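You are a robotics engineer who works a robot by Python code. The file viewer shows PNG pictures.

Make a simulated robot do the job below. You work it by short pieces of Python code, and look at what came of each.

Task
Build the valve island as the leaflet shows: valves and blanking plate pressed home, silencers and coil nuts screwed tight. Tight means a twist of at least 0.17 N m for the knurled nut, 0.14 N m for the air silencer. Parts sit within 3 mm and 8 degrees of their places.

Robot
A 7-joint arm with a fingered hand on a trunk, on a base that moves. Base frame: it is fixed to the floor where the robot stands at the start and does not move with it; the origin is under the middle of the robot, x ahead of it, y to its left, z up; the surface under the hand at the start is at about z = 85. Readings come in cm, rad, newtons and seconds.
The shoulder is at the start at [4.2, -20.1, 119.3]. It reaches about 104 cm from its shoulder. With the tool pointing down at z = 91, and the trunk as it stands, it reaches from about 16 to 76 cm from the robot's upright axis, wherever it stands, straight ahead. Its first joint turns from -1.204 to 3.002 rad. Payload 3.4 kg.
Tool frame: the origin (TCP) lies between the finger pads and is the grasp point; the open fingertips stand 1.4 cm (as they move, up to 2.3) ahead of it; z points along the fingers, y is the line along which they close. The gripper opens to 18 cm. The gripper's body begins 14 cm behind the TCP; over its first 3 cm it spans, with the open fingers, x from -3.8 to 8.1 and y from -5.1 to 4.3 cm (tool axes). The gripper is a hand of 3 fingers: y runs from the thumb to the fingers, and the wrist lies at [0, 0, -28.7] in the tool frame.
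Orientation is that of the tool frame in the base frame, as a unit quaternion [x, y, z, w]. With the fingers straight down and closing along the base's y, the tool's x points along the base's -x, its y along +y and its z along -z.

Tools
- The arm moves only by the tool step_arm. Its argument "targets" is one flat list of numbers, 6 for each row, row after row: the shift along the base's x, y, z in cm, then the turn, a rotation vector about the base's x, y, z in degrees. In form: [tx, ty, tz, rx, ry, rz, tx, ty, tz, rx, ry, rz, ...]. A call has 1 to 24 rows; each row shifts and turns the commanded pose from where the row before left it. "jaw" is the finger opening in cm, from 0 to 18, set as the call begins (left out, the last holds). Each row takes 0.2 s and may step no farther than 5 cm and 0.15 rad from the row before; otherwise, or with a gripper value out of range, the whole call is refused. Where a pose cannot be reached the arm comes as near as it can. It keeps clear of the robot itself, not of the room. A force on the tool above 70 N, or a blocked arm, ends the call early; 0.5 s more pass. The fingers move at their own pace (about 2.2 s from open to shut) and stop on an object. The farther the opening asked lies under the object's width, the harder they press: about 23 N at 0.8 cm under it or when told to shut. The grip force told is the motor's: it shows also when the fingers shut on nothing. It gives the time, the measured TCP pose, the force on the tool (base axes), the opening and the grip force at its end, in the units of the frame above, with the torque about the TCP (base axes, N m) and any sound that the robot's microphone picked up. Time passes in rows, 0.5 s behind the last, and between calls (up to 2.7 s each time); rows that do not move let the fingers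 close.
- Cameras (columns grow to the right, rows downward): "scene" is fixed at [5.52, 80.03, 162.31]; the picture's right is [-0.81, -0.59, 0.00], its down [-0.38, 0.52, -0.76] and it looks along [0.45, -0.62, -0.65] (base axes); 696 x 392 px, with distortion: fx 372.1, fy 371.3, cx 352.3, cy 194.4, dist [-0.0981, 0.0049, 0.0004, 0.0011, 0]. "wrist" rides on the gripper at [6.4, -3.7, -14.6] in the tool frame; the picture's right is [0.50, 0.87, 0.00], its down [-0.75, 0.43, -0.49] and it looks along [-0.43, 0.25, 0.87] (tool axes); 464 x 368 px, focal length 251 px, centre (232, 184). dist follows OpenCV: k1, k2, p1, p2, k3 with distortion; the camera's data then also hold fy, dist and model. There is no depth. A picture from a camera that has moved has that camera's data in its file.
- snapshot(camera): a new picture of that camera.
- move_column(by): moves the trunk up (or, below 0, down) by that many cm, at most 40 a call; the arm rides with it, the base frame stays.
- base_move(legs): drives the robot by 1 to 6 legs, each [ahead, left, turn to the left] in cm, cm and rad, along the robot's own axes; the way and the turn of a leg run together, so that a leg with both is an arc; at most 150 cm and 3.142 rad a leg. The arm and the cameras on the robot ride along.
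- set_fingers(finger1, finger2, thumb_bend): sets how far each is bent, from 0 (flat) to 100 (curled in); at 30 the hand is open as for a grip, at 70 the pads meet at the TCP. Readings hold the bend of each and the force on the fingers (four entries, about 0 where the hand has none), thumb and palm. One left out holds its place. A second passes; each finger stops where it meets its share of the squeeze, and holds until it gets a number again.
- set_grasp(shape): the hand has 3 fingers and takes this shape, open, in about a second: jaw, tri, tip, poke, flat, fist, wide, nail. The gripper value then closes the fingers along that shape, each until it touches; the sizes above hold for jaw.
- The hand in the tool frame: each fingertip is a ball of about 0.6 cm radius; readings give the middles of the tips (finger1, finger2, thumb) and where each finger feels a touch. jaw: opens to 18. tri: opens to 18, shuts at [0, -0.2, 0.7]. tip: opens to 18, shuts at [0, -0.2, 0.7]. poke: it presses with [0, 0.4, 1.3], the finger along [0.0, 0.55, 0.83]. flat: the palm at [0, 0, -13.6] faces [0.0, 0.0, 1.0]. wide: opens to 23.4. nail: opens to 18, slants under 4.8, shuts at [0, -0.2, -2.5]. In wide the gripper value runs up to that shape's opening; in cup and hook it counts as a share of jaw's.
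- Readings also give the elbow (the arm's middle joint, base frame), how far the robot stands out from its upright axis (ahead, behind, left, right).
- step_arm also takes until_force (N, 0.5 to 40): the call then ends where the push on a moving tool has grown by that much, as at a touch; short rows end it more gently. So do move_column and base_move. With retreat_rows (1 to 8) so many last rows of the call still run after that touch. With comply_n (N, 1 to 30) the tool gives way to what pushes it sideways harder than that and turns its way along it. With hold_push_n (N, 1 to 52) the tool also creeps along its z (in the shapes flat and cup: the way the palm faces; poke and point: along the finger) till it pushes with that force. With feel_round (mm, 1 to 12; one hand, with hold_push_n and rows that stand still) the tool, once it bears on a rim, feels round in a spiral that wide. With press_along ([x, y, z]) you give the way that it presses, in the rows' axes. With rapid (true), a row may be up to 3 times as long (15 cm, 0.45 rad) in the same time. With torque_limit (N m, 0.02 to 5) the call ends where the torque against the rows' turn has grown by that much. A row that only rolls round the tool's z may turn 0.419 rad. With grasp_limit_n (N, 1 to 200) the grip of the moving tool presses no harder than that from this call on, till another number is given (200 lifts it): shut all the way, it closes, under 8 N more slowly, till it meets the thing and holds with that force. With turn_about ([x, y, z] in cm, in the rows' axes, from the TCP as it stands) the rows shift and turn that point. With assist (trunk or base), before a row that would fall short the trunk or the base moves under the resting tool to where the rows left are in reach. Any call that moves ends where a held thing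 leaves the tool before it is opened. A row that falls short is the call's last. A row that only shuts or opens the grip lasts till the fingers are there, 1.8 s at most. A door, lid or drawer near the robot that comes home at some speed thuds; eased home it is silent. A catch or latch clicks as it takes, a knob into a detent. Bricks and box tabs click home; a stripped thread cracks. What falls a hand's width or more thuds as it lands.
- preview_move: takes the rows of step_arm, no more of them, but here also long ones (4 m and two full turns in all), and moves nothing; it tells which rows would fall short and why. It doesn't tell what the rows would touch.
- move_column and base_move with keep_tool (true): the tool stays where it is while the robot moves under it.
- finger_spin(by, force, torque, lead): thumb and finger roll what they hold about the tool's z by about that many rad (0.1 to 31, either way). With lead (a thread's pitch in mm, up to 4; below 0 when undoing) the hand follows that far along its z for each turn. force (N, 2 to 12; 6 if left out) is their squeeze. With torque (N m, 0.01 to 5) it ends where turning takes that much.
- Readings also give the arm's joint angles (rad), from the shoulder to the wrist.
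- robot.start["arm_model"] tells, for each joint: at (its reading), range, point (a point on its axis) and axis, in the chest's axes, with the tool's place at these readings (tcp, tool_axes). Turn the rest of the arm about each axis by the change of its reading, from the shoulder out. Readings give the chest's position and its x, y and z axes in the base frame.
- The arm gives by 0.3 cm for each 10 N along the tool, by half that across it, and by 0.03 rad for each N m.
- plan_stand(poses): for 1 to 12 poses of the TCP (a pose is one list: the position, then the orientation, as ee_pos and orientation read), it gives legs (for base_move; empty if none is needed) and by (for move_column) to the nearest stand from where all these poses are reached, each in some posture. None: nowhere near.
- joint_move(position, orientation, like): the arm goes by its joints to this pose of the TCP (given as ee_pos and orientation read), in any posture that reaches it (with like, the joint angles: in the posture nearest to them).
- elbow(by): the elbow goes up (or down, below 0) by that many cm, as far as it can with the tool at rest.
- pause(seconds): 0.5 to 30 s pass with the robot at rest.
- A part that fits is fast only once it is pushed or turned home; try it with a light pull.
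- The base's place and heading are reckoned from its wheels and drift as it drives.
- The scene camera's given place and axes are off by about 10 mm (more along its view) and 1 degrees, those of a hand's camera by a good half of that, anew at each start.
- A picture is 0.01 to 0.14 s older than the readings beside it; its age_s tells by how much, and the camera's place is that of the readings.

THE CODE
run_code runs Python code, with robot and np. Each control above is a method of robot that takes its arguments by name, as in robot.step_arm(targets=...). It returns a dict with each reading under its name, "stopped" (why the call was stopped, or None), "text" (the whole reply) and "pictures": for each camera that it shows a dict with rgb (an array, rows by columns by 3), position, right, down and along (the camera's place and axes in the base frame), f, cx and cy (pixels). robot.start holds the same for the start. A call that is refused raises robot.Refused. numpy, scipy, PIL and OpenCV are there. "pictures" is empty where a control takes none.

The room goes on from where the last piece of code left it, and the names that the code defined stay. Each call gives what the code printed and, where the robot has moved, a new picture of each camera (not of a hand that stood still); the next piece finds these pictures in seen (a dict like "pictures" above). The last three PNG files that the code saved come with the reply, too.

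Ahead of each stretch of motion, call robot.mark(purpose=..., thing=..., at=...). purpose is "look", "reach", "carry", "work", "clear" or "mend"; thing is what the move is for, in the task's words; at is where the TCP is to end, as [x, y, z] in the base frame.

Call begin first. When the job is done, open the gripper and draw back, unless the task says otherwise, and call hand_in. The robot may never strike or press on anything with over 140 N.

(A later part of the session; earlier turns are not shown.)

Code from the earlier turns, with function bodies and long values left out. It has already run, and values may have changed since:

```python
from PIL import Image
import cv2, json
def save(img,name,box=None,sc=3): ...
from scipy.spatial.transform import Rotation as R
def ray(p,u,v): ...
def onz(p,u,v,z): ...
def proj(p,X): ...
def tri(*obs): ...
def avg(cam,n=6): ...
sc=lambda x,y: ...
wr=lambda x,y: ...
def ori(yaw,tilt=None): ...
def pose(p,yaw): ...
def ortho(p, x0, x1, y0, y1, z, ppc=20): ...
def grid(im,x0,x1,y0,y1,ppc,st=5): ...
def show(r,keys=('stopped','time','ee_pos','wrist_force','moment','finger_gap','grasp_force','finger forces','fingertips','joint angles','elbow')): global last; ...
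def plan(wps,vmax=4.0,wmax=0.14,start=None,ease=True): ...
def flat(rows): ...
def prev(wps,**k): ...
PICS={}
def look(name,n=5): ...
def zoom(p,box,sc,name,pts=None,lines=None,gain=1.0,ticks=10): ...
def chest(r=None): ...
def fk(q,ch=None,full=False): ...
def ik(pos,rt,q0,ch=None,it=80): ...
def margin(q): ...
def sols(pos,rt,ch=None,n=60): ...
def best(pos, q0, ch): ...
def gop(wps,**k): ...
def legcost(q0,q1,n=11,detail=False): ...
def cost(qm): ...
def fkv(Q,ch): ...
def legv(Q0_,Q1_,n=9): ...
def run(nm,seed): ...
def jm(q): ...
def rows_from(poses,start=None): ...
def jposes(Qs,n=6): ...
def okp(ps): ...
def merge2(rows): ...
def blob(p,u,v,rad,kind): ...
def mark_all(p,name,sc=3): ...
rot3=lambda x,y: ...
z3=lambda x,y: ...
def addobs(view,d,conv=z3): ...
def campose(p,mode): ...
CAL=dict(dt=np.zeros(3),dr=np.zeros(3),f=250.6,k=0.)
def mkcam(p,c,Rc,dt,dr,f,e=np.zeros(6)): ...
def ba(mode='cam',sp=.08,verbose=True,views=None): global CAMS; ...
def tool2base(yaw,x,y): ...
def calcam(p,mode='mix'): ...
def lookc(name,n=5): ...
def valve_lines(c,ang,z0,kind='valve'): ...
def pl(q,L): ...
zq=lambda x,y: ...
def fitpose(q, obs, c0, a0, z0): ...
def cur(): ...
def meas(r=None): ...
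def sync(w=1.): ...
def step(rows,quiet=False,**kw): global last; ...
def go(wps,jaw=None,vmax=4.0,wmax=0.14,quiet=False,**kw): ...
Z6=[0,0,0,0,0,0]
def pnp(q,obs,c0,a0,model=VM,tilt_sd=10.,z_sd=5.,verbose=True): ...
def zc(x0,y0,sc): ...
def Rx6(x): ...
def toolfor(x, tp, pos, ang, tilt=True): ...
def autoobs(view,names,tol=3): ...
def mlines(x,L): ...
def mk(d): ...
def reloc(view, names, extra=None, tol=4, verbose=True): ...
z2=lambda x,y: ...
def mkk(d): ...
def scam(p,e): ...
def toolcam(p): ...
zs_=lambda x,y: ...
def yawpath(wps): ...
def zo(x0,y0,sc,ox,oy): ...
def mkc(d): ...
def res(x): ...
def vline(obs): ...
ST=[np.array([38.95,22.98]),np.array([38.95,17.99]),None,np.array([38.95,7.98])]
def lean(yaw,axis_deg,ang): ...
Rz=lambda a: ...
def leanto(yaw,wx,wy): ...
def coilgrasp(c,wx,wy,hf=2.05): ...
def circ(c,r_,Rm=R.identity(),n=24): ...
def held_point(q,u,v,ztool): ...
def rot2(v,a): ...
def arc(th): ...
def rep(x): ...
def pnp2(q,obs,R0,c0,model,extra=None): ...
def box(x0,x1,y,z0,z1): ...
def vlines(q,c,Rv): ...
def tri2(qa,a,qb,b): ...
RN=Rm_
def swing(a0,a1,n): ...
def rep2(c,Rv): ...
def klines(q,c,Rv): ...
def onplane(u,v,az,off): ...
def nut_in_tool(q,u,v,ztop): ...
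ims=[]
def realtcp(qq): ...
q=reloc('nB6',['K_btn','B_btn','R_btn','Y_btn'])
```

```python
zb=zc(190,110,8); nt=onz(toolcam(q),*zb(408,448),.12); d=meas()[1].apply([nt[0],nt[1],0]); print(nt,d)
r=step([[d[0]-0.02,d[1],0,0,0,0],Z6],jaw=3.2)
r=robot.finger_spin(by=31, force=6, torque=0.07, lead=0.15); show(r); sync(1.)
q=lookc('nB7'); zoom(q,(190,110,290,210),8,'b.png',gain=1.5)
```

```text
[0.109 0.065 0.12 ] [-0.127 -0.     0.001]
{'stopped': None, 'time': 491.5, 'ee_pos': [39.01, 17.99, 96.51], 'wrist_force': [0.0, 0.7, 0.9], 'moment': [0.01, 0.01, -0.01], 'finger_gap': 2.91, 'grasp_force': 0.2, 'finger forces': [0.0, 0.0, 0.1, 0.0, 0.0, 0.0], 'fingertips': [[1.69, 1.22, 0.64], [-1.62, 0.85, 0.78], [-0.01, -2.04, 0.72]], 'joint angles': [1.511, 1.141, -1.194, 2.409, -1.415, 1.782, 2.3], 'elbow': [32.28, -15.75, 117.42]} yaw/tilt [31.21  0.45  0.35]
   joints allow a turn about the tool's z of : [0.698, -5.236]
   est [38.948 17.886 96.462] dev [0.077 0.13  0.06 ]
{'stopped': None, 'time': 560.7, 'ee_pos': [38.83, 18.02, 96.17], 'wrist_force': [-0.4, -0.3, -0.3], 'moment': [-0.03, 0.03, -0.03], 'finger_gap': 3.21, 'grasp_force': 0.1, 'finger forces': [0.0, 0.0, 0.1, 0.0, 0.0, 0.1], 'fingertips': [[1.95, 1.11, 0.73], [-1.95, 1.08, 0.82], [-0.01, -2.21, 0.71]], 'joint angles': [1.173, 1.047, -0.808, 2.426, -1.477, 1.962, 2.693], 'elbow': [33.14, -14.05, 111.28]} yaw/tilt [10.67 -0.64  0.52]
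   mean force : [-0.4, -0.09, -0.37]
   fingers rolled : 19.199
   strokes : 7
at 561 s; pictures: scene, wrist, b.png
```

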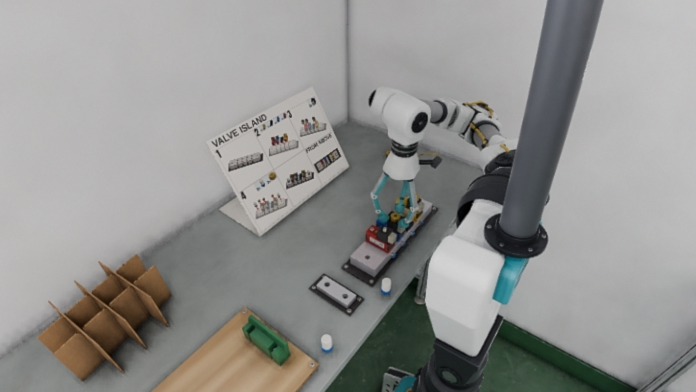

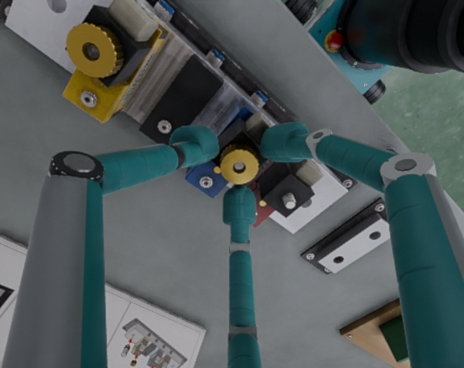

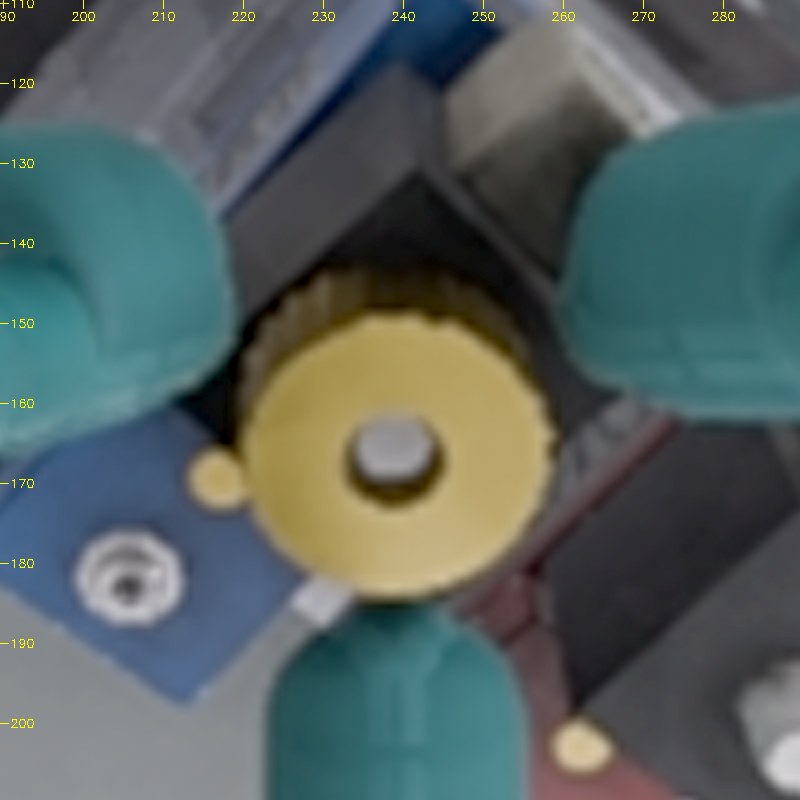

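```python
r=step([[0.05,-0.02,0.25,0,0,0]],quiet=True)
r=robot.elbow(by=6); show(r); sync(1.)
if np.linalg.norm(meas()[0][:2]-[38.92,18.0])<0.22:
    r=robot.finger_spin(by=12, force=6, torque=0.06, lead=0.15); show(r); sync(1.)
q=lookc('nB8'); zoom(q,(190,110,290,210),8,'b.png',gain=1.5)
```

```text
{'stopped': None, 'time': 563.6, 'ee_pos': [38.93, 18.2, 96.28], 'wrist_force': [0.5, -0.5, -0.4], 'moment': [-0.01, 0.05, 0.01], 'finger_gap': 3.21, 'grasp_force': 0.0, 'finger forces': [0.1, 0.0, 0.0, 0.0, 0.0, 0.0], 'fingertips': [[1.95, 1.11, 0.73], [-1.88, 1.22, 0.82], [-0.01, -2.21, 0.71]], 'joint angles': [1.499, 1.147, -1.18, 2.426, -1.426, 1.778, 2.669], 'elbow': [31.87, -15.6, 117.18]} yaw/tilt [10.67 -0.65  0.41]
{'stopped': 'the twist at the wrist rose to the torque asked for', 'time': 597.6, 'ee_pos': [38.95, 17.98, 96.28], 'wrist_force': [0.1, -0.7, 0.4], 'moment': [0.01, -0.02, -0.04], 'finger_gap': 3.01, 'grasp_force': 0.1, 'finger forces': [0.1, 0.1, 0.0, 0.0, 0.0, 0.1], 'fingertips': [[1.95, 1.11, 0.73], [-1.9, 1.11, 0.66], [0.03, -2.18, 0.65]], 'joint angles': [1.203, 1.068, -0.846, 2.417, -1.464, 1.934, 0.038], 'elbow': [32.97, -14.36, 112.13]} yaw/tilt [162.06  -0.13   0.79]
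   mean force : [0.32, -0.08, 0.02]
   fingers rolled : 4.66
   strokes : 4
at 598 s; pictures: scene, wrist, b.png
```

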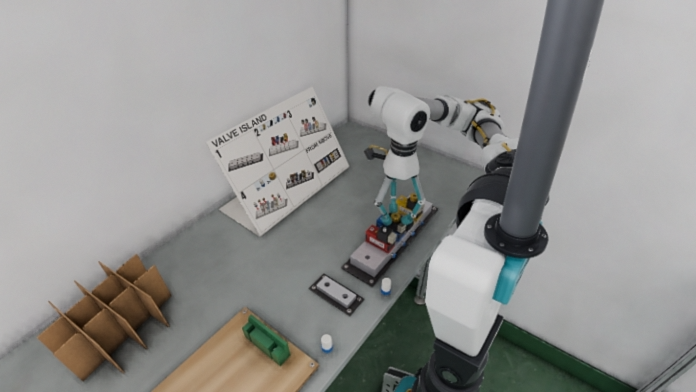

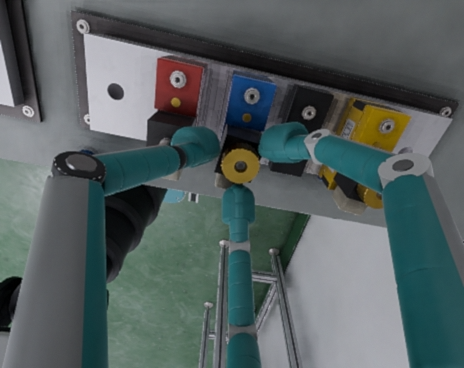

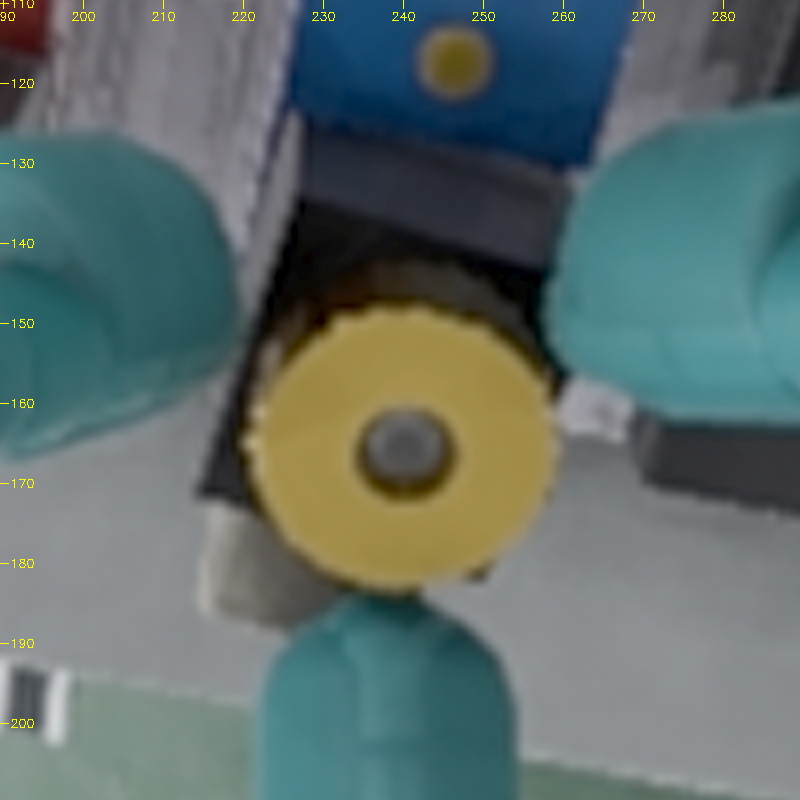

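```python
def tighten(target,limit=10,maxdeg=150,first=10.,push=1.0):
    tot=0; hist=[]
    r=step([Z6]*4,jaw=0,grasp_limit_n=limit,quiet=True); print('grip',r['finger forces'],r['mean force'],r['moment'],r.get('touch'))
    if min(r['finger forces'][0],r['finger forces'][1],r['finger forces'][4])<.5*limit: print('poor grip'); return r
    deg=first
    while tot<maxdeg:
        F=np.array(r.get('mean force',r['wrist_force'])); sh=np.clip(np.r_[F[:2]/35,(F[2]-push)/35],-.1,.1)
        n=max(2,int(np.ceil(deg/3.5)))
        r=step([[*(sh/n),0,0,-deg/n]]*n+[Z6]*2,torque_limit=target*1.25,until_force=4,quiet=True); tot+=deg
        m=r['moment'][2]; hist.append((tot,m)); print(round(tot,1),r['moment'],r.get('mean force'),r['ee_pos'],r['stopped'],r.get('heard'),r['finger forces'])
        if r.get('heard') or (r['stopped'] and 'force' not in r['stopped']): break
        if m>=target-.01:
            rr=robot.pause(seconds=.5); m=(m+rr['moment'][2])/2; print('   again',rr['moment'],rr['mean force'])
            if m>=target-.003: break
        deg=float(np.clip((target+.005-m)/.010,2.5,12))
    print(r.get('touch'))
    return r
robot.mark(purpose="work", thing="knurled nut", at=[38.95,17.98,96.28])
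r=tighten(0.2)
q=lookc('nB9'); zoom(q,(190,110,290,210),8,'b.png',gain=1.5)
```

```text
grip [9.0, 8.6, 0.0, 0.0, 8.4, 0.1] [0.1, 0.2, -0.01] [0.0, -0.02, 0.03] [[1.1, 0.58, 0.67], [-1.14, 0.58, 0.78], [0.02, -1.17, 0.68]]
10.0 [0.01, 0.02, 0.09] [-0.87, -0.12, -0.16] [38.91, 17.97, 96.25] None None [10.9, 9.1, 0.1, 0.0, 9.9, 0.0]
21.5 [-0.01, 0.0, 0.16] [0.32, -0.66, 1.27] [38.93, 18.0, 96.23] None None [11.3, 9.9, 0.0, 0.0, 10.3, 0.1]
26.0 [0.0, 0.02, 0.18] [0.62, -0.32, 0.02] [38.94, 17.93, 96.24] None None [11.0, 10.1, 0.0, 0.0, 10.4, 0.0]
28.5 [-0.01, 0.0, 0.23] [0.79, -0.08, 2.7] [38.99, 17.85, 96.1] None None [11.5, 10.6, 0.1, 0.1, 10.6, 0.1]
   again [-0.03, -0.04, 0.21] [0.75, -0.14, 2.94]
[[1.02, 0.69, 0.66], [-1.12, 0.63, 0.74], [0.07, -1.2, 0.57]]
at 605 s; pictures: scene, wrist, b.png
```

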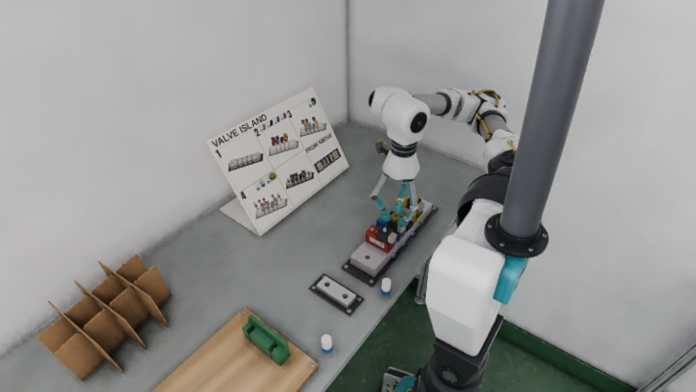

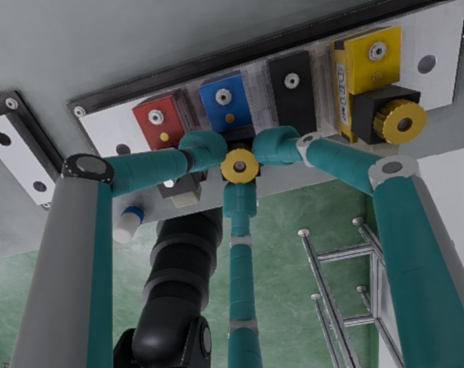

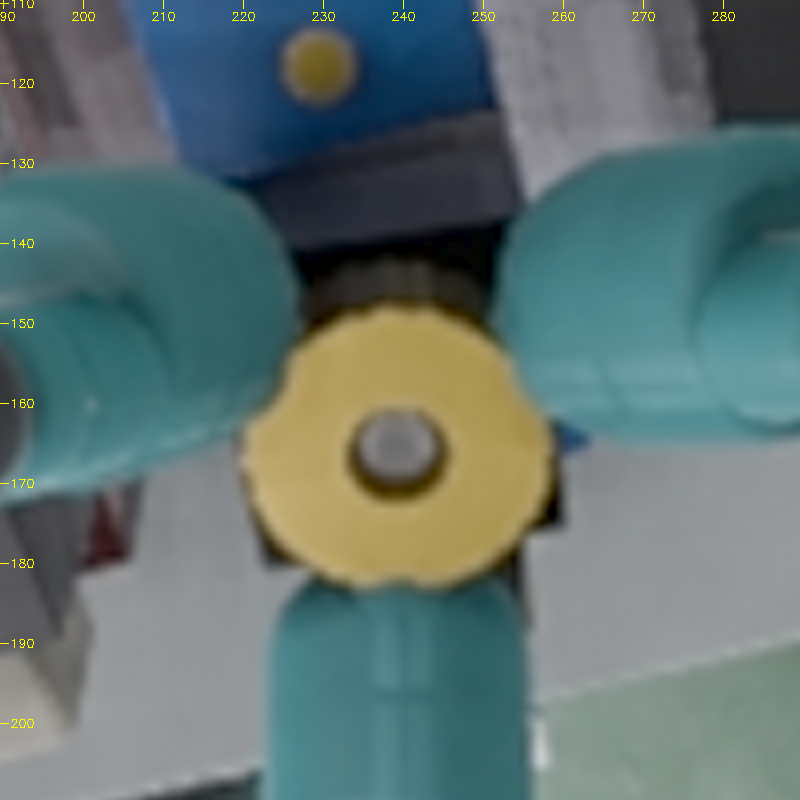

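```python
robot.mark(purpose="clear", thing="knurled nut", at=[39.0,17.9,98.5])
r=step([[0,0,.08,0,0,0],[0,0,.1,0,0,0],[0,0,.3,0,0,0]],jaw=4.2,grasp_limit_n=8); sync(1.)
print(r.get('heard'))
qa=lookc('tb4'); qa=reloc('tb4',['K_btn','B_btn','R_btn','Y_btn'])
def topview(qq,c,z,half=3,n=400,gain=1.8):
    g=np.linspace(-half,half,n); X,Y=np.meshgrid(g,g); W=np.c_[c[0]+X.ravel(),c[1]-Y.ravel(),np.full(X.size,z)]
    uv=proj(qq,W).astype(np.float32); im=cv2.remap(qq['rgb'],uv[:,0].reshape(n,n),uv[:,1].reshape(n,n),cv2.INTER_CUBIC)
    im=(255*(im/255.)**(1/gain)).astype(np.uint8); k=n/2/half
    cv2.rectangle(im,(int(n/2-1.48*k),int(n/2-1.36*k)),(int(n/2+1.43*k),int(n/2+1.36*k)),(0,255,0),1); return im
Image.fromarray(topview(qa,ST[1],94.73,n=700)).save('a.png')
robot.mark(purpose="reach", thing="knurled nut", at=[63.1,-18.35,86.5])
r=gop([([39.3,17.7,99.2],135),([48,6,99.5],140),([60.5,-14,94],148),([63.05,-18.3,90],150)],vmax=4.0,wmax=.14)
q=lookc('nC'); zoom(q,(180,90,300,210),7,'b.png',gain=1.2,pts=proj(q,np.array([[63.09,-18.35,86.4]])))
```

```text
{'stopped': None, 'time': 606.5, 'ee_pos': [39.04, 17.88, 96.7], 'wrist_force': [-0.4, 0.0, 0.3], 'moment': [0.0, 0.0, 0.01], 'finger_gap': 4.21, 'grasp_force': 0.2, 'finger forces': [0.1, 0.0, 0.1, 0.0, 0.0, 0.0], 'fingertips': [[2.38, 1.33, 0.83], [-2.44, 1.4, 0.69], [0.0, -2.73, 0.67]], 'joint angles': [1.358, 1.115, -1.014, 2.417, -1.438, 1.855, 0.524], 'elbow': [32.75, -15.28, 114.8]} yaw/tilt [133.84  -0.33   0.48]
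   joints allow a turn about the tool's z of : [2.443, -3.491]
   est [38.975 17.918 96.668] dev [ 0.081 -0.048  0.04 ]
None
reloc [-0.035 -0.    -0.146] [0.009 0.014 0.027] {'K_btn': [0.1, 0.1], 'B_btn': [-0.1, -0.3], 'R_btn': [0.1, 0.2], 'Y_btn': [-0.1, -0.0]}
{'stopped': None, 'time': 610.0, 'ee_pos': [62.94, -18.31, 90.0], 'wrist_force': [-0.1, -0.5, -0.1], 'moment': [0.01, 0.0, 0.02], 'finger_gap': 4.22, 'grasp_force': 0.1, 'finger forces': [0.0, 0.1, 0.0, 0.0, 0.0, 0.0], 'fingertips': [[2.38, 1.33, 0.83], [-2.44, 1.4, 0.69], [0.0, -2.73, 0.67]], 'joint angles': [1.292, 1.271, -1.07, 1.215, -1.728, 1.684, -1.134], 'elbow': [27.35, -18.14, 115.76]} yaw/tilt [149.73   0.08   0.14]
   joints allow a turn about the tool's z of : [4.014, -1.745]
   est [ 63.028 -18.302  90.   ] dev [-0.11 -0.01 -0.  ]
at 610 s; pictures: scene, wrist, a.png, b.png
```

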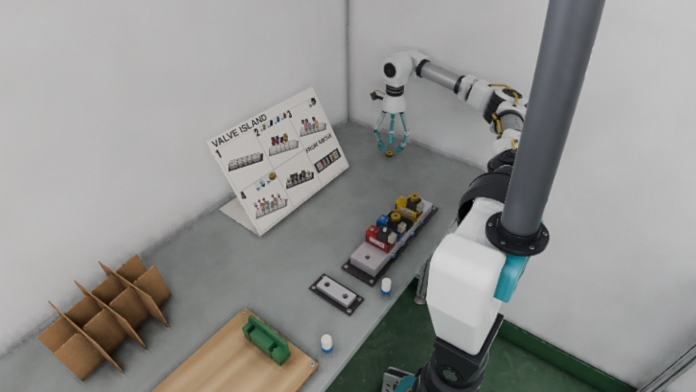

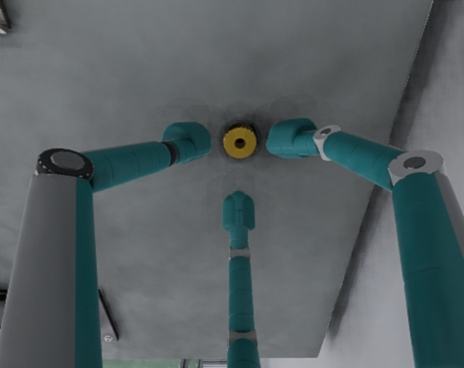

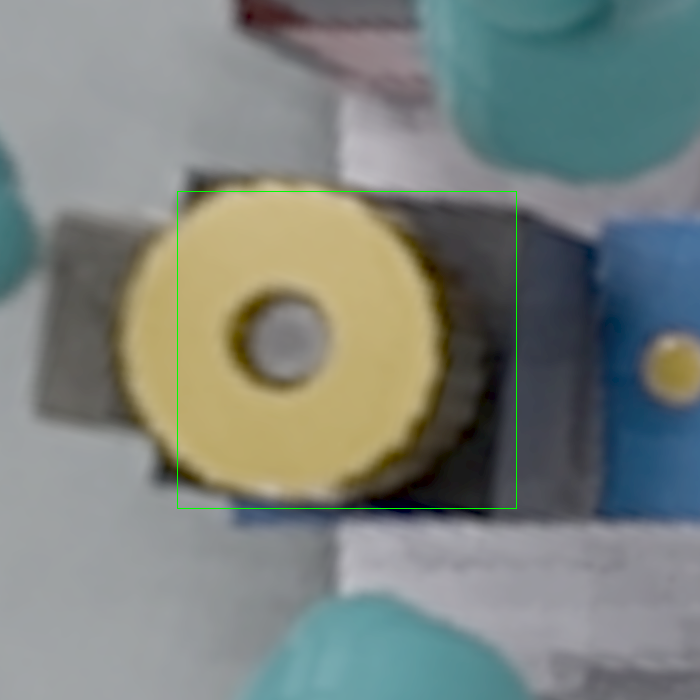

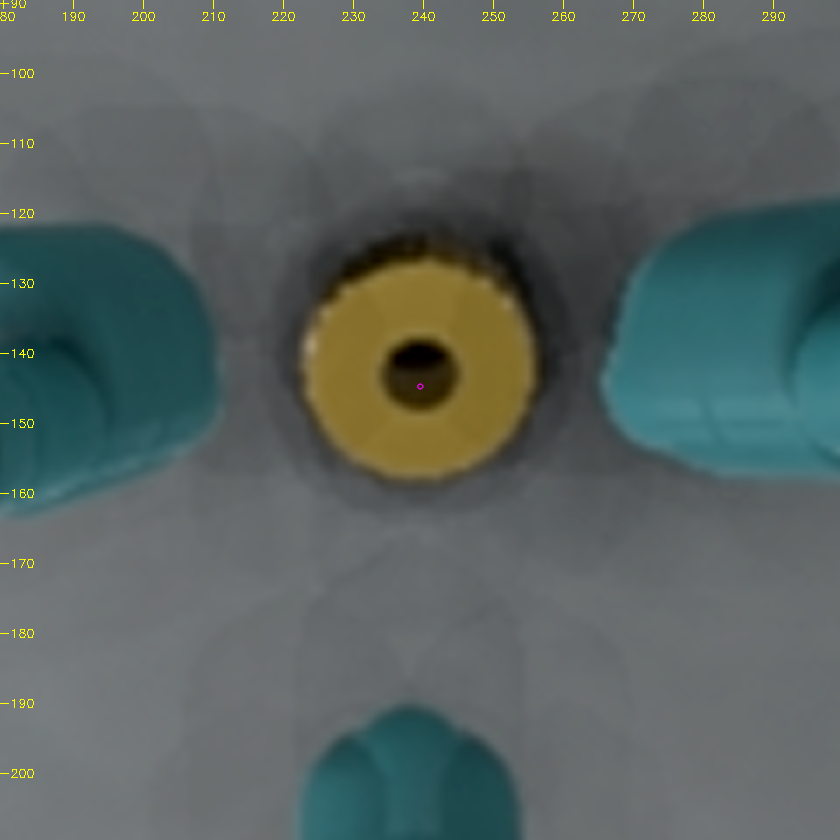

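```python
zb=zc(180,90,7)
qt=calcam(PICS['nC'],'tcp'); NCp=onz(qt,*zb(420,374),86.4); print(NCp)
r=gop([([NCp[0],NCp[1],87.1],150)],vmax=1.2,quiet=True)
r=step([[0,0,-.15,0,0,0]]*7+[[0,0,.1,0,0,0]],until_force=2.5,retreat_rows=1)
q=lookc('nC1')
cxy=blob if False else None
zoom(q,(200,125,280,205),10,'b.png',gain=1.3,pts=proj(toolcam(q),np.array([[0,0,.12]])))
```

```text
[ 63.318 -18.388  86.4  ]
{'stopped': None, 'time': 613.6, 'ee_pos': [63.34, -18.4, 86.44], 'wrist_force': [0.0, 0.1, -0.6], 'moment': [-0.03, 0.0, -0.03], 'finger_gap': 4.32, 'grasp_force': 0.1, 'finger forces': [0.1, 0.0, 0.1, 0.1, 0.0, 0.0], 'fingertips': [[2.43, 1.33, 0.7], [-2.44, 1.4, 0.69], [0.0, -2.73, 0.67]], 'joint angles': [1.237, 1.257, -1.082, 1.189, -1.724, 1.613, -1.145], 'elbow': [27.25, -17.71, 114.74]} yaw/tilt [149.73   0.08   0.14]
   joints allow a turn about the tool's z of : [4.189, -1.745]
   a touch in row 7; it went on from row 8 : 
   est [ 63.34  -18.412  86.21 ] dev [-0.     0.015  0.288]
at 614 s; pictures: scene, wrist, b.png
```

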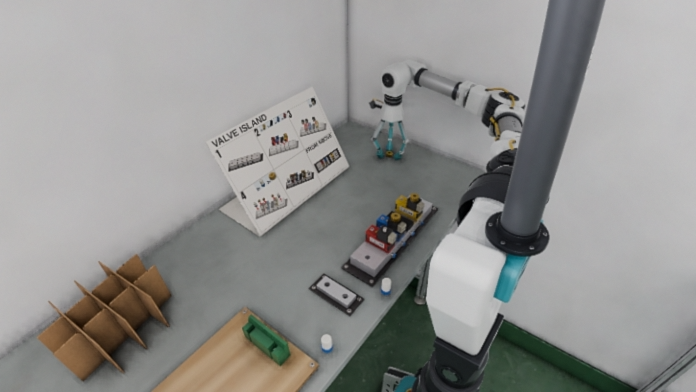

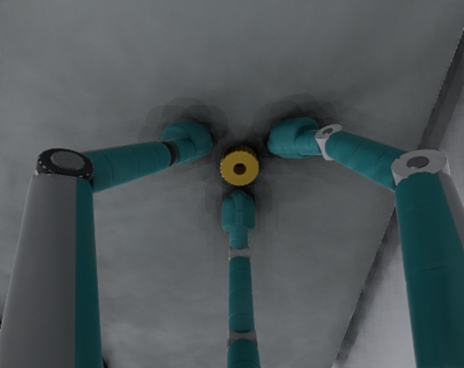

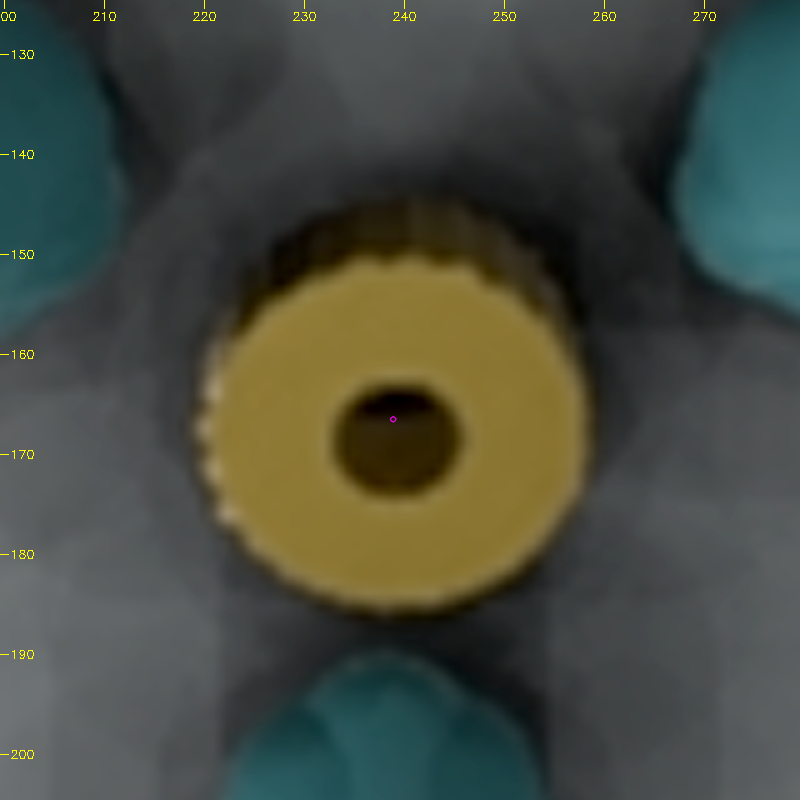

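```python
sync(1.)
r=step([[-0.08,0,0.03,0,0,0]]+[Z6]*3,jaw=0,grasp_limit_n=8)
if r['grasp_force']>5 and r['finger_gap']>1.6:
    robot.mark(purpose="carry", thing="knurled nut", at=[38.95,22.98,96.5])
    r=gop([([62.8,-17.5,90],150),([55,2,98.5],150),([46.95,22.98,99.3],150)],vmax=4.0)
    r=robot.base_move(legs=[[-8,0,0]]); show(r); sync(1.); print(r['robot x, y, heading'])
    q=lookc('nC2'); q=reloc('nC2',['K_btn','B_btn','R_btn','Y_btn','holeL'],tol=8); print(realtcp(q))
    zoom(q,(170,60,330,220),5.4,'b.png',gain=1.3,pts=proj(q,np.array([[38.95,22.98,95.66]])))
```

```text
{'stopped': None, 'time': 615.5, 'ee_pos': [63.27, -18.45, 86.59], 'wrist_force': [-0.3, -0.1, 0.7], 'moment': [0.02, -0.01, 0.01], 'finger_gap': 2.24, 'grasp_force': 8.0, 'finger forces': [6.7, 6.7, 0.0, 0.0, 6.7, 0.0], 'fingertips': [[1.43, 0.78, 0.7], [-1.46, 0.8, 0.69], [-0.01, -1.57, 0.59]], 'joint angles': [1.236, 1.26, -1.082, 1.194, -1.724, 1.614, -1.141], 'elbow': [27.29, -17.9, 114.58]} yaw/tilt [149.73   0.08   0.14]
   mean force : [0.11, -0.2, 0.11]
   touch : [[1.13, 0.63, 0.65], [-0.93, 0.74, 0.62], [-0.06, -1.18, 0.65]]
   joints allow a turn about the tool's z of : [4.189, -1.745]
   est [ 63.262 -18.41   86.494] dev [ 0.01 -0.05  0.12]
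{'stopped': None, 'time': 619.0, 'ee_pos': [47.04, 23.09, 99.62], 'wrist_force': [0.1, 0.6, -0.5], 'moment': [-0.01, 0.0, -0.02], 'finger_gap': 2.24, 'grasp_force': 8.3, 'finger forces': [6.4, 6.6, 0.0, 0.1, 6.6, 0.1], 'fingertips': [[1.43, 0.78, 0.7], [-1.46, 0.8, 0.69], [-0.01, -1.57, 0.59]], 'joint angles': [1.651, 0.908, -1.29, 2.152, -1.417, 1.808, 0.211], 'elbow': [39.9, -10.14, 119.81]} yaw/tilt [150.34  -0.11  -0.03]
   touch : [[1.07, 0.62, 0.65], [-1.09, 0.76, 0.73], [0.02, -1.25, 0.59]]
   joints allow a turn about the tool's z of : [2.793, -3.142]
   est [46.968 23.002 99.364] dev [0.09 0.11 0.32]
{'stopped': None, 'time': 620.4, 'ee_pos': [38.63, 23.06, 99.56], 'wrist_force': [-0.1, 0.0, -0.2], 'moment': [-0.02, -0.03, -0.01], 'finger_gap': 2.24, 'grasp_force': 7.4, 'finger forces': [6.5, 6.5, 0.0, 0.0, 6.6, 0.0], 'fingertips': [[1.43, 0.78, 0.7], [-1.46, 0.8, 0.69], [-0.01, -1.57, 0.59]], 'joint angles': [1.651, 0.906, -1.29, 2.15, -1.417, 1.808, 0.211], 'elbow': [31.32, -10.26, 119.85]} yaw/tilt [150.45  -0.25   0.05]
   touch : [[1.14, 0.6, 0.66], [-0.97, 0.67, 0.65], [-0.01, -1.18, 0.55]]
[0.41, 37.88, 0.002]
reloc [ 0.097 -0.018 -0.046] [ 0.003 -0.023  0.045] {'K_btn': [0.2, 0.1], 'B_btn': [-0.2, -0.3], 'R_btn': [0.2, 0.2], 'Y_btn': [-0.1, -0.1], 'holeL': [-0.0, 0.1]}
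[38.764 23.098 99.465]
at 620 s; pictures: scene, wrist, b.png
```

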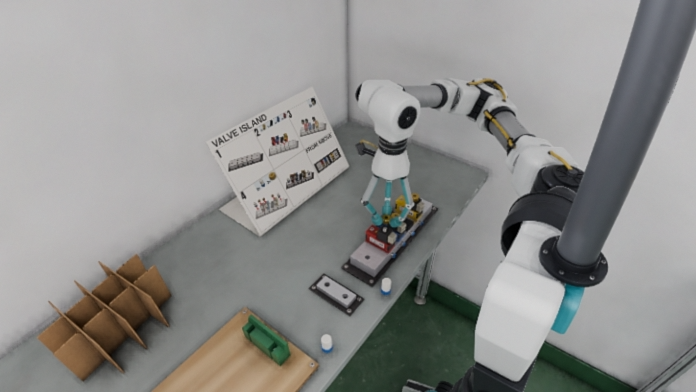

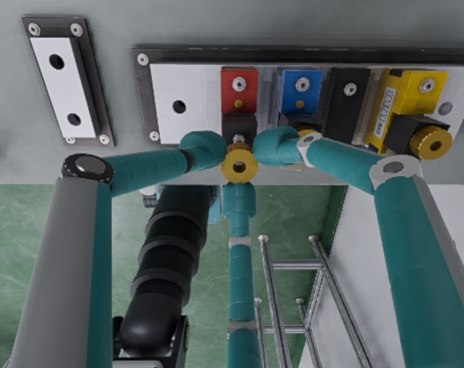

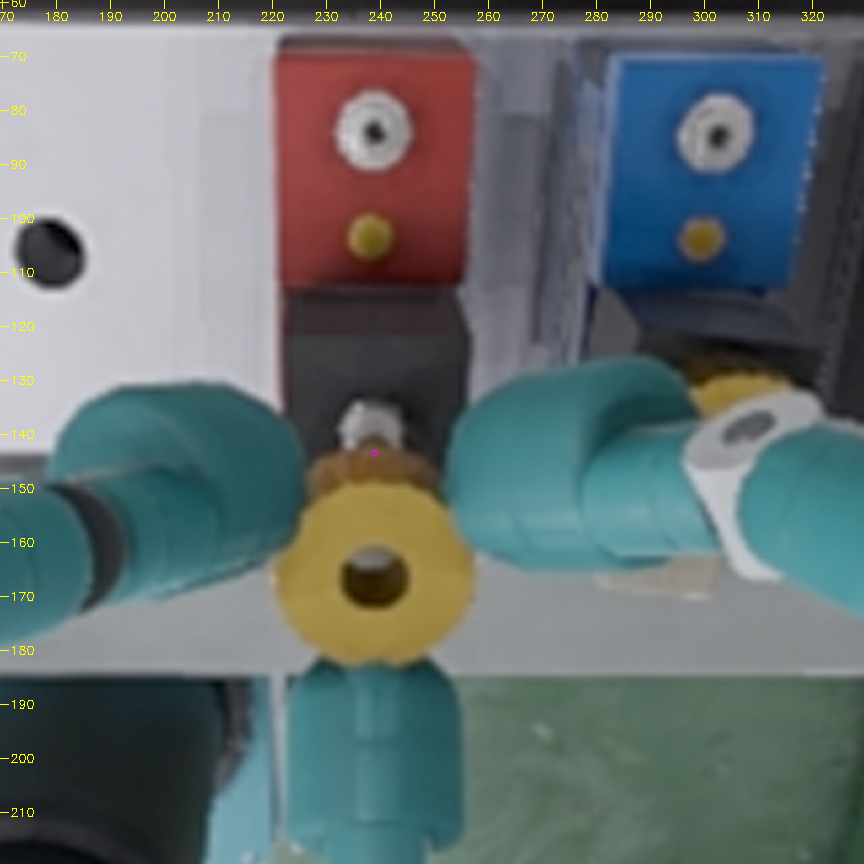

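```python
zb=zc(170,60,5.4); uv=zb(375,577); H=held_point(q,*uv,.12); print(H)
d=np.array([38.92,22.98])-H[:2]
r=step([[d[0]/2,d[1]/2,-.8,0,0,0],[d[0]/2,d[1]/2,-1.0,0,0,0],[0,0,-.45,0,0,0]])
q=lookc('nC3'); q=reloc('nC3',['K_btn','B_btn','R_btn','Y_btn','holeL'],tol=8); print(realtcp(q), held_point(q,*uv,.12))
zoom(q,(190,110,290,210),8,'b.png',gain=1.3,pts=[uv])
```

```text
[38.764 23.084 99.345]
{'stopped': None, 'time': 621.5, 'ee_pos': [38.91, 22.99, 97.45], 'wrist_force': [-1.0, 0.4, 0.1], 'moment': [0.02, 0.02, -0.02], 'finger_gap': 2.24, 'grasp_force': 8.2, 'finger forces': [6.5, 6.6, 0.0, 0.0, 6.6, 0.0], 'fingertips': [[1.43, 0.78, 0.7], [-1.46, 0.8, 0.69], [-0.01, -1.57, 0.59]], 'joint angles': [1.611, 0.916, -1.307, 2.162, -1.464, 1.78, 0.204], 'elbow': [31.22, -10.72, 118.67]} yaw/tilt [150.45  -0.25   0.05]
   touch : [[1.11, 0.52, 0.71], [-1.02, 0.69, 0.7], [-0.01, -1.2, 0.63]]
   joints allow a turn about the tool's z of : [2.793, -3.142]
   est [38.811 22.963 97.338] dev [0.124 0.034 0.14 ]
reloc [ 0.056  0.089 -0.09 ] [ 0.053 -0.016  0.006] {'K_btn': [0.2, 0.0], 'B_btn': [-0.3, -0.5], 'R_btn': [0.2, 0.2], 'Y_btn': [-0.1, 0.1], 'holeL': [-0.1, 0.0]}
[38.931 23.084 97.198] [38.931 23.07  97.078]
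at 621 s; pictures: scene, wrist, b.png
```

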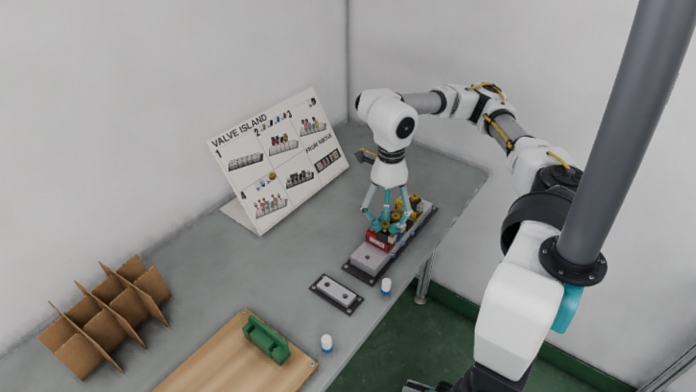

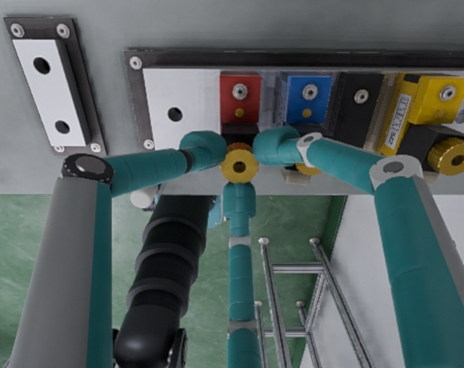

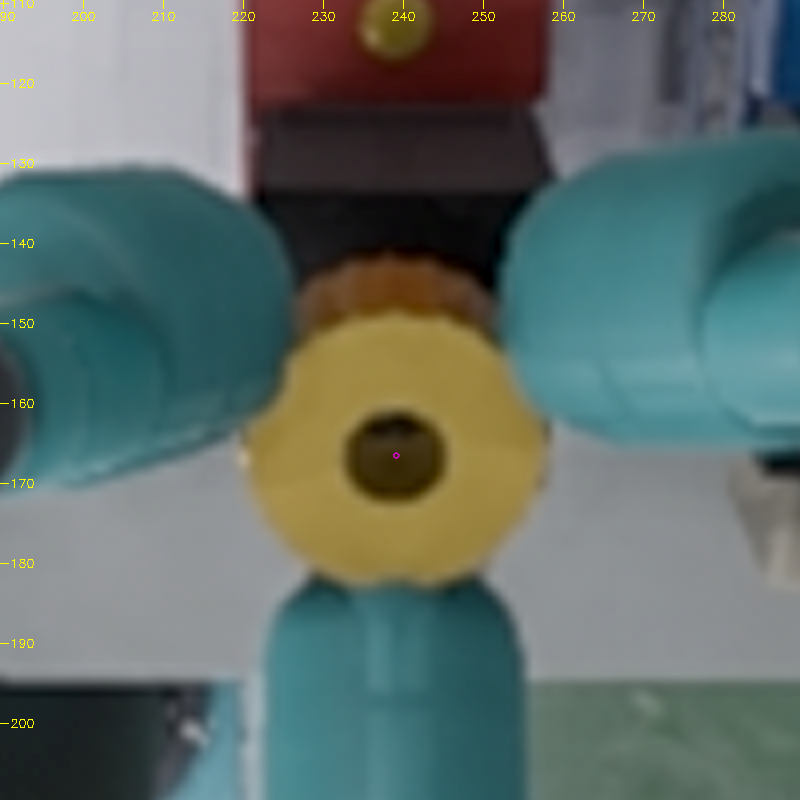

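```python
r=step([[-0.02,-0.08,-.1,0,0,0]]+[[0,0,-.1,0,0,0]]*10,until_force=3.5)
q=lookc('nC4'); q=reloc('nC4',['K_btn','B_btn','R_btn','Y_btn','holeL'],tol=8); print(realtcp(q), held_point(q,*uv,.12))
zoom(q,(190,110,290,210),8,'b.png',gain=1.3,pts=[uv])
```

```text
{'stopped': "stopped in row 8: the force on the tool changed by as much as was asked; the commanded pose now lies on the row's line, as far along as the tool got", 'time': 623.5, 'ee_pos': [38.86, 22.65, 96.7], 'wrist_force': [-0.2, 1.9, -1.1], 'moment': [0.04, -0.03, -0.02], 'finger_gap': 2.27, 'grasp_force': 8.5, 'finger forces': [6.2, 7.0, 0.1, 0.0, 6.9, 0.1], 'fingertips': [[1.43, 0.78, 0.7], [-1.46, 0.8, 0.69], [-0.01, -1.57, 0.59]], 'joint angles': [1.6, 0.925, -1.311, 2.166, -1.475, 1.773, 0.195], 'elbow': [30.87, -10.92, 118.35]} yaw/tilt [150.45  -0.14   0.08]
   touch : [[1.06, 0.48, 0.74], [-1.05, 0.74, 0.68], [0.03, -1.18, 0.59]]
   joints allow a turn about the tool's z of : [2.793, -3.142]
   stopped in row 8 : the force on the tool changed by as much as was asked; the commanded pose now lies on the row's line, as far along as the tool got
   est [38.86 22.65 96.7 ] dev [ 0.069 -0.233  0.462]
reloc [ 0.083  0.105 -0.012] [ 0.02  -0.021  0.042] {'K_btn': [0.3, 0.1], 'B_btn': [-0.2, -0.4], 'R_btn': [-0.0, 0.3], 'Y_btn': [-0.1, -0.0], 'holeL': [0.0, -0.0]}
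[38.97  22.872 96.677] [38.97  22.858 96.557]
at 624 s; pictures: scene, wrist, b.png
```

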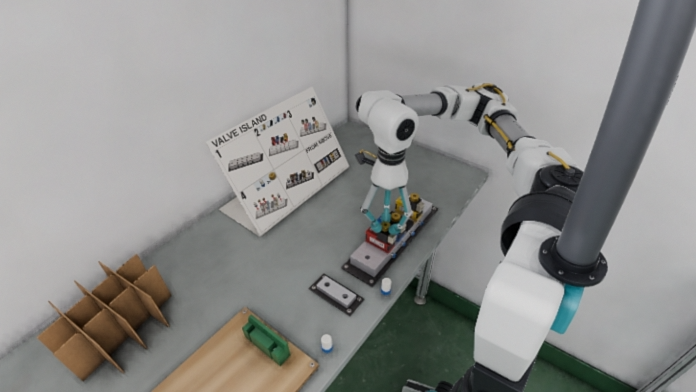

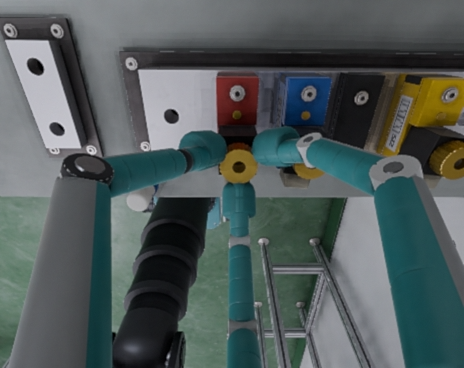

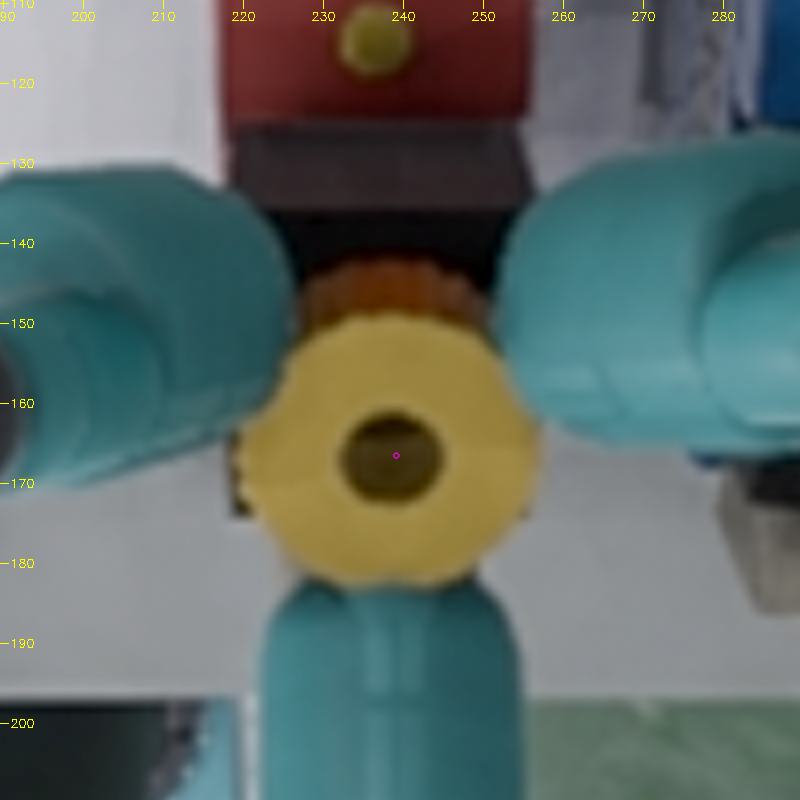

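```python
r=step([[0,0.05,-.03,0,0,0],[0,0.05,-.05,0,0,0]]+[[0,0,-.08,0,0,0]]*6,until_force=4)
q=lookc('nC5'); q=reloc('nC5',['K_btn','B_btn','R_btn','Y_btn','holeL'],tol=8); print(realtcp(q), held_point(q,*uv,.12))
zoom(q,(190,110,290,210),8,'b.png',gain=1.3,pts=[uv])
```

```text
{'stopped': "stopped in row 8: the force on the tool changed by as much as was asked; the commanded pose now lies on the row's line, as far along as the tool got", 'time': 625.9, 'ee_pos': [38.86, 22.97, 96.48], 'wrist_force': [-0.3, 0.0, 1.9], 'moment': [0.03, 0.02, 0.01], 'finger_gap': 2.35, 'grasp_force': 8.2, 'finger forces': [6.9, 7.4, 0.0, 0.1, 7.1, 0.0], 'fingertips': [[1.43, 0.78, 0.7], [-1.4, 0.79, 0.61], [-0.01, -1.57, 0.59]], 'joint angles': [1.595, 0.922, -1.312, 2.168, -1.482, 1.77, 0.201], 'elbow': [31.05, -10.81, 118.24]} yaw/tilt [150.34  -0.25   0.05]
   touch : [[1.05, 0.6, 0.71], [-0.98, 0.71, 0.58], [-0.1, -1.11, 0.61]]
   joints allow a turn about the tool's z of : [2.793, -3.142]
   stopped in row 8 : the force on the tool changed by as much as was asked; the commanded pose now lies on the row's line, as far along as the tool got
   est [38.86 22.97 96.48] dev [0.   0.22 0.34]
reloc [ 0.065  0.042 -0.053] [ 0.049 -0.008  0.056] {'K_btn': [0.2, 0.1], 'B_btn': [-0.2, -0.5], 'R_btn': [0.2, 0.3], 'Y_btn': [-0.1, -0.0], 'holeL': [-0.1, 0.1]}
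[38.93  22.99  96.381] [38.93  22.976 96.261]
at 626 s; pictures: scene, wrist, b.png
```

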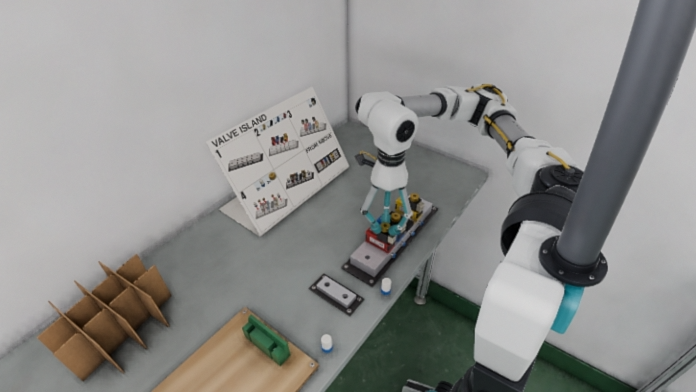

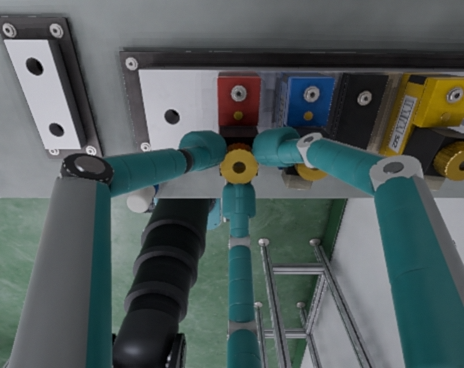

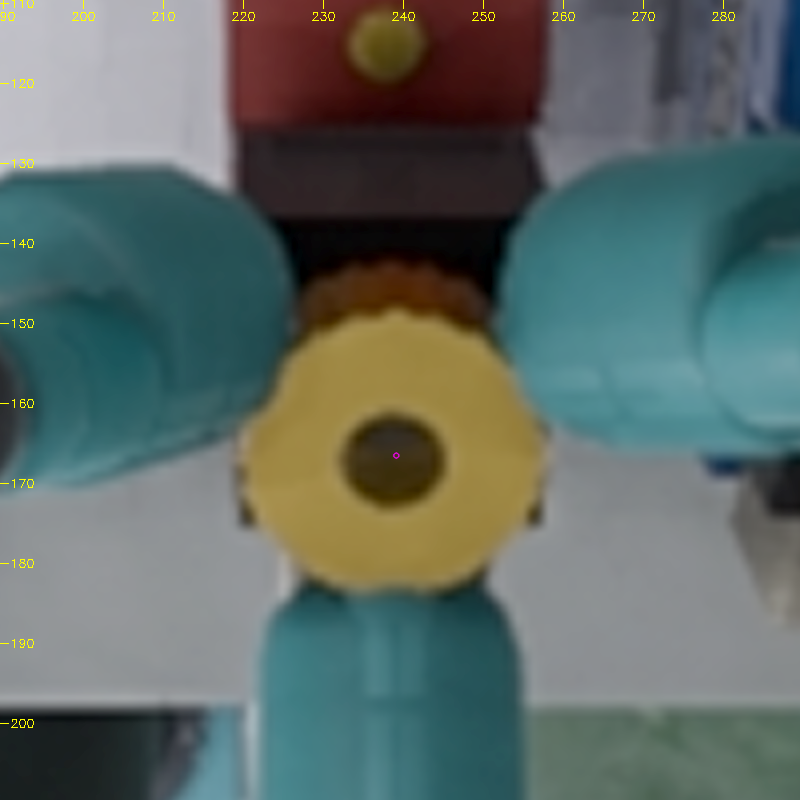

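```python
robot.mark(purpose="work", thing="knurled nut", at=[38.93,22.98,96.3])
r=robot.finger_spin(by=18.5, force=6, torque=0.06, lead=0.1); show(r); sync(1.)
q=lookc('nC6'); zoom(q,(190,110,290,210),8,'b.png',gain=1.5)
```

```text
{'stopped': None, 'time': 686.6, 'ee_pos': [38.9, 23.03, 96.43], 'wrist_force': [-0.2, 0.0, 0.3], 'moment': [0.03, 0.02, 0.02], 'finger_gap': 3.22, 'grasp_force': 0.1, 'finger forces': [0.0, 0.1, 0.0, 0.0, 0.0, 0.0], 'fingertips': [[2.01, 1.2, 0.77], [-1.91, 1.04, 0.63], [-0.03, -2.28, 0.66]], 'joint angles': [1.286, 0.822, -0.944, 2.161, -1.583, 2.002, 2.658], 'elbow': [32.21, -8.48, 110.5]} yaw/tilt [9.98 0.24 0.09]
   mean force : [-0.07, -0.27, -0.77]
   fingers rolled : 18.151
   strokes : 7
at 687 s; pictures: scene, wrist, b.png
```

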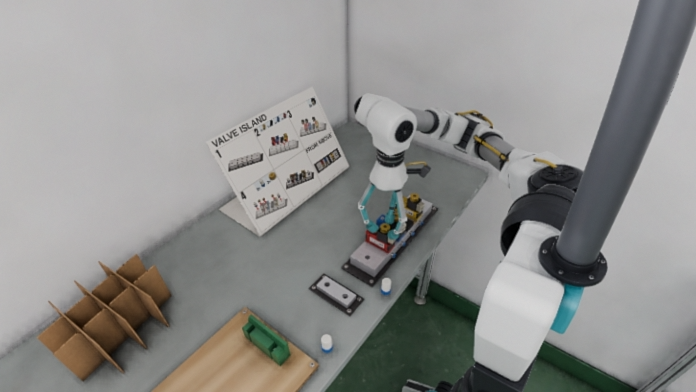

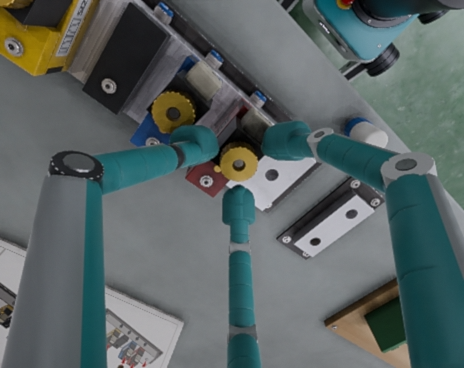

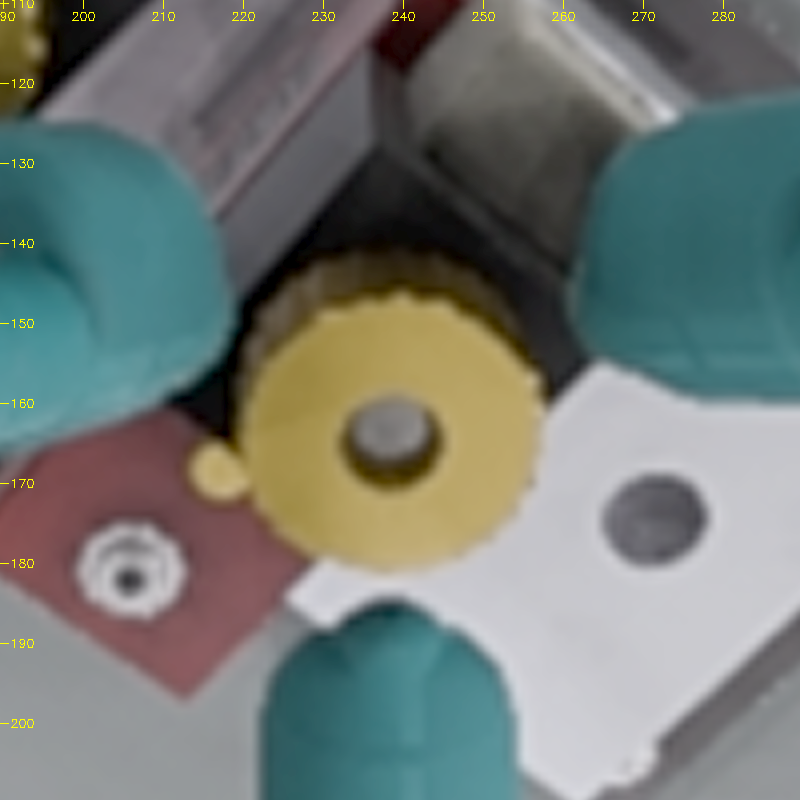

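```python
r=robot.elbow(by=9); show(r); sync(1.)
if np.linalg.norm(meas()[0][:2]-[38.9,22.97])<0.25:
    r=robot.finger_spin(by=14, force=6, torque=0.06, lead=0.3); show(r); sync(1.)
q=lookc('nC7'); zoom(q,(190,110,290,210),8,'b.png',gain=1.5)
```

```text
{'stopped': None, 'time': 687.8, 'ee_pos': [38.87, 23.05, 96.46], 'wrist_force': [0.8, 1.2, 0.0], 'moment': [0.02, -0.03, -0.03], 'finger_gap': 3.22, 'grasp_force': 0.1, 'finger forces': [0.0, 0.0, 0.1, 0.0, 0.0, 0.0], 'fingertips': [[2.01, 1.2, 0.77], [-1.91, 1.04, 0.63], [-0.03, -2.28, 0.66]], 'joint angles': [1.634, 0.923, -1.36, 2.162, -1.466, 1.745, 2.648], 'elbow': [31.21, -10.83, 119.33]} yaw/tilt [ 9.98  0.23 -0.02]
{'stopped': 'the twist at the wrist rose to the torque asked for', 'time': 733.1, 'ee_pos': [38.95, 23.02, 96.15], 'wrist_force': [-0.2, -0.6, -0.5], 'moment': [-0.01, 0.01, 0.03], 'finger_gap': 3.07, 'grasp_force': 0.0, 'finger forces': [0.0, 0.1, 0.0, 0.0, 0.0, 0.1], 'fingertips': [[1.87, 1.04, 0.71], [-1.91, 1.04, 0.63], [-0.01, -2.18, 0.72]], 'joint angles': [1.361, 0.843, -1.04, 2.154, -1.557, 1.951, 0.703], 'elbow': [32.41, -8.72, 112.55]} yaw/tilt [122.36   0.69  -0.54]
   mean force : [0.21, -0.35, 0.22]
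   fingers rolled : 8.5
   strokes : 5
at 733 s; pictures: scene, wrist, b.png
```

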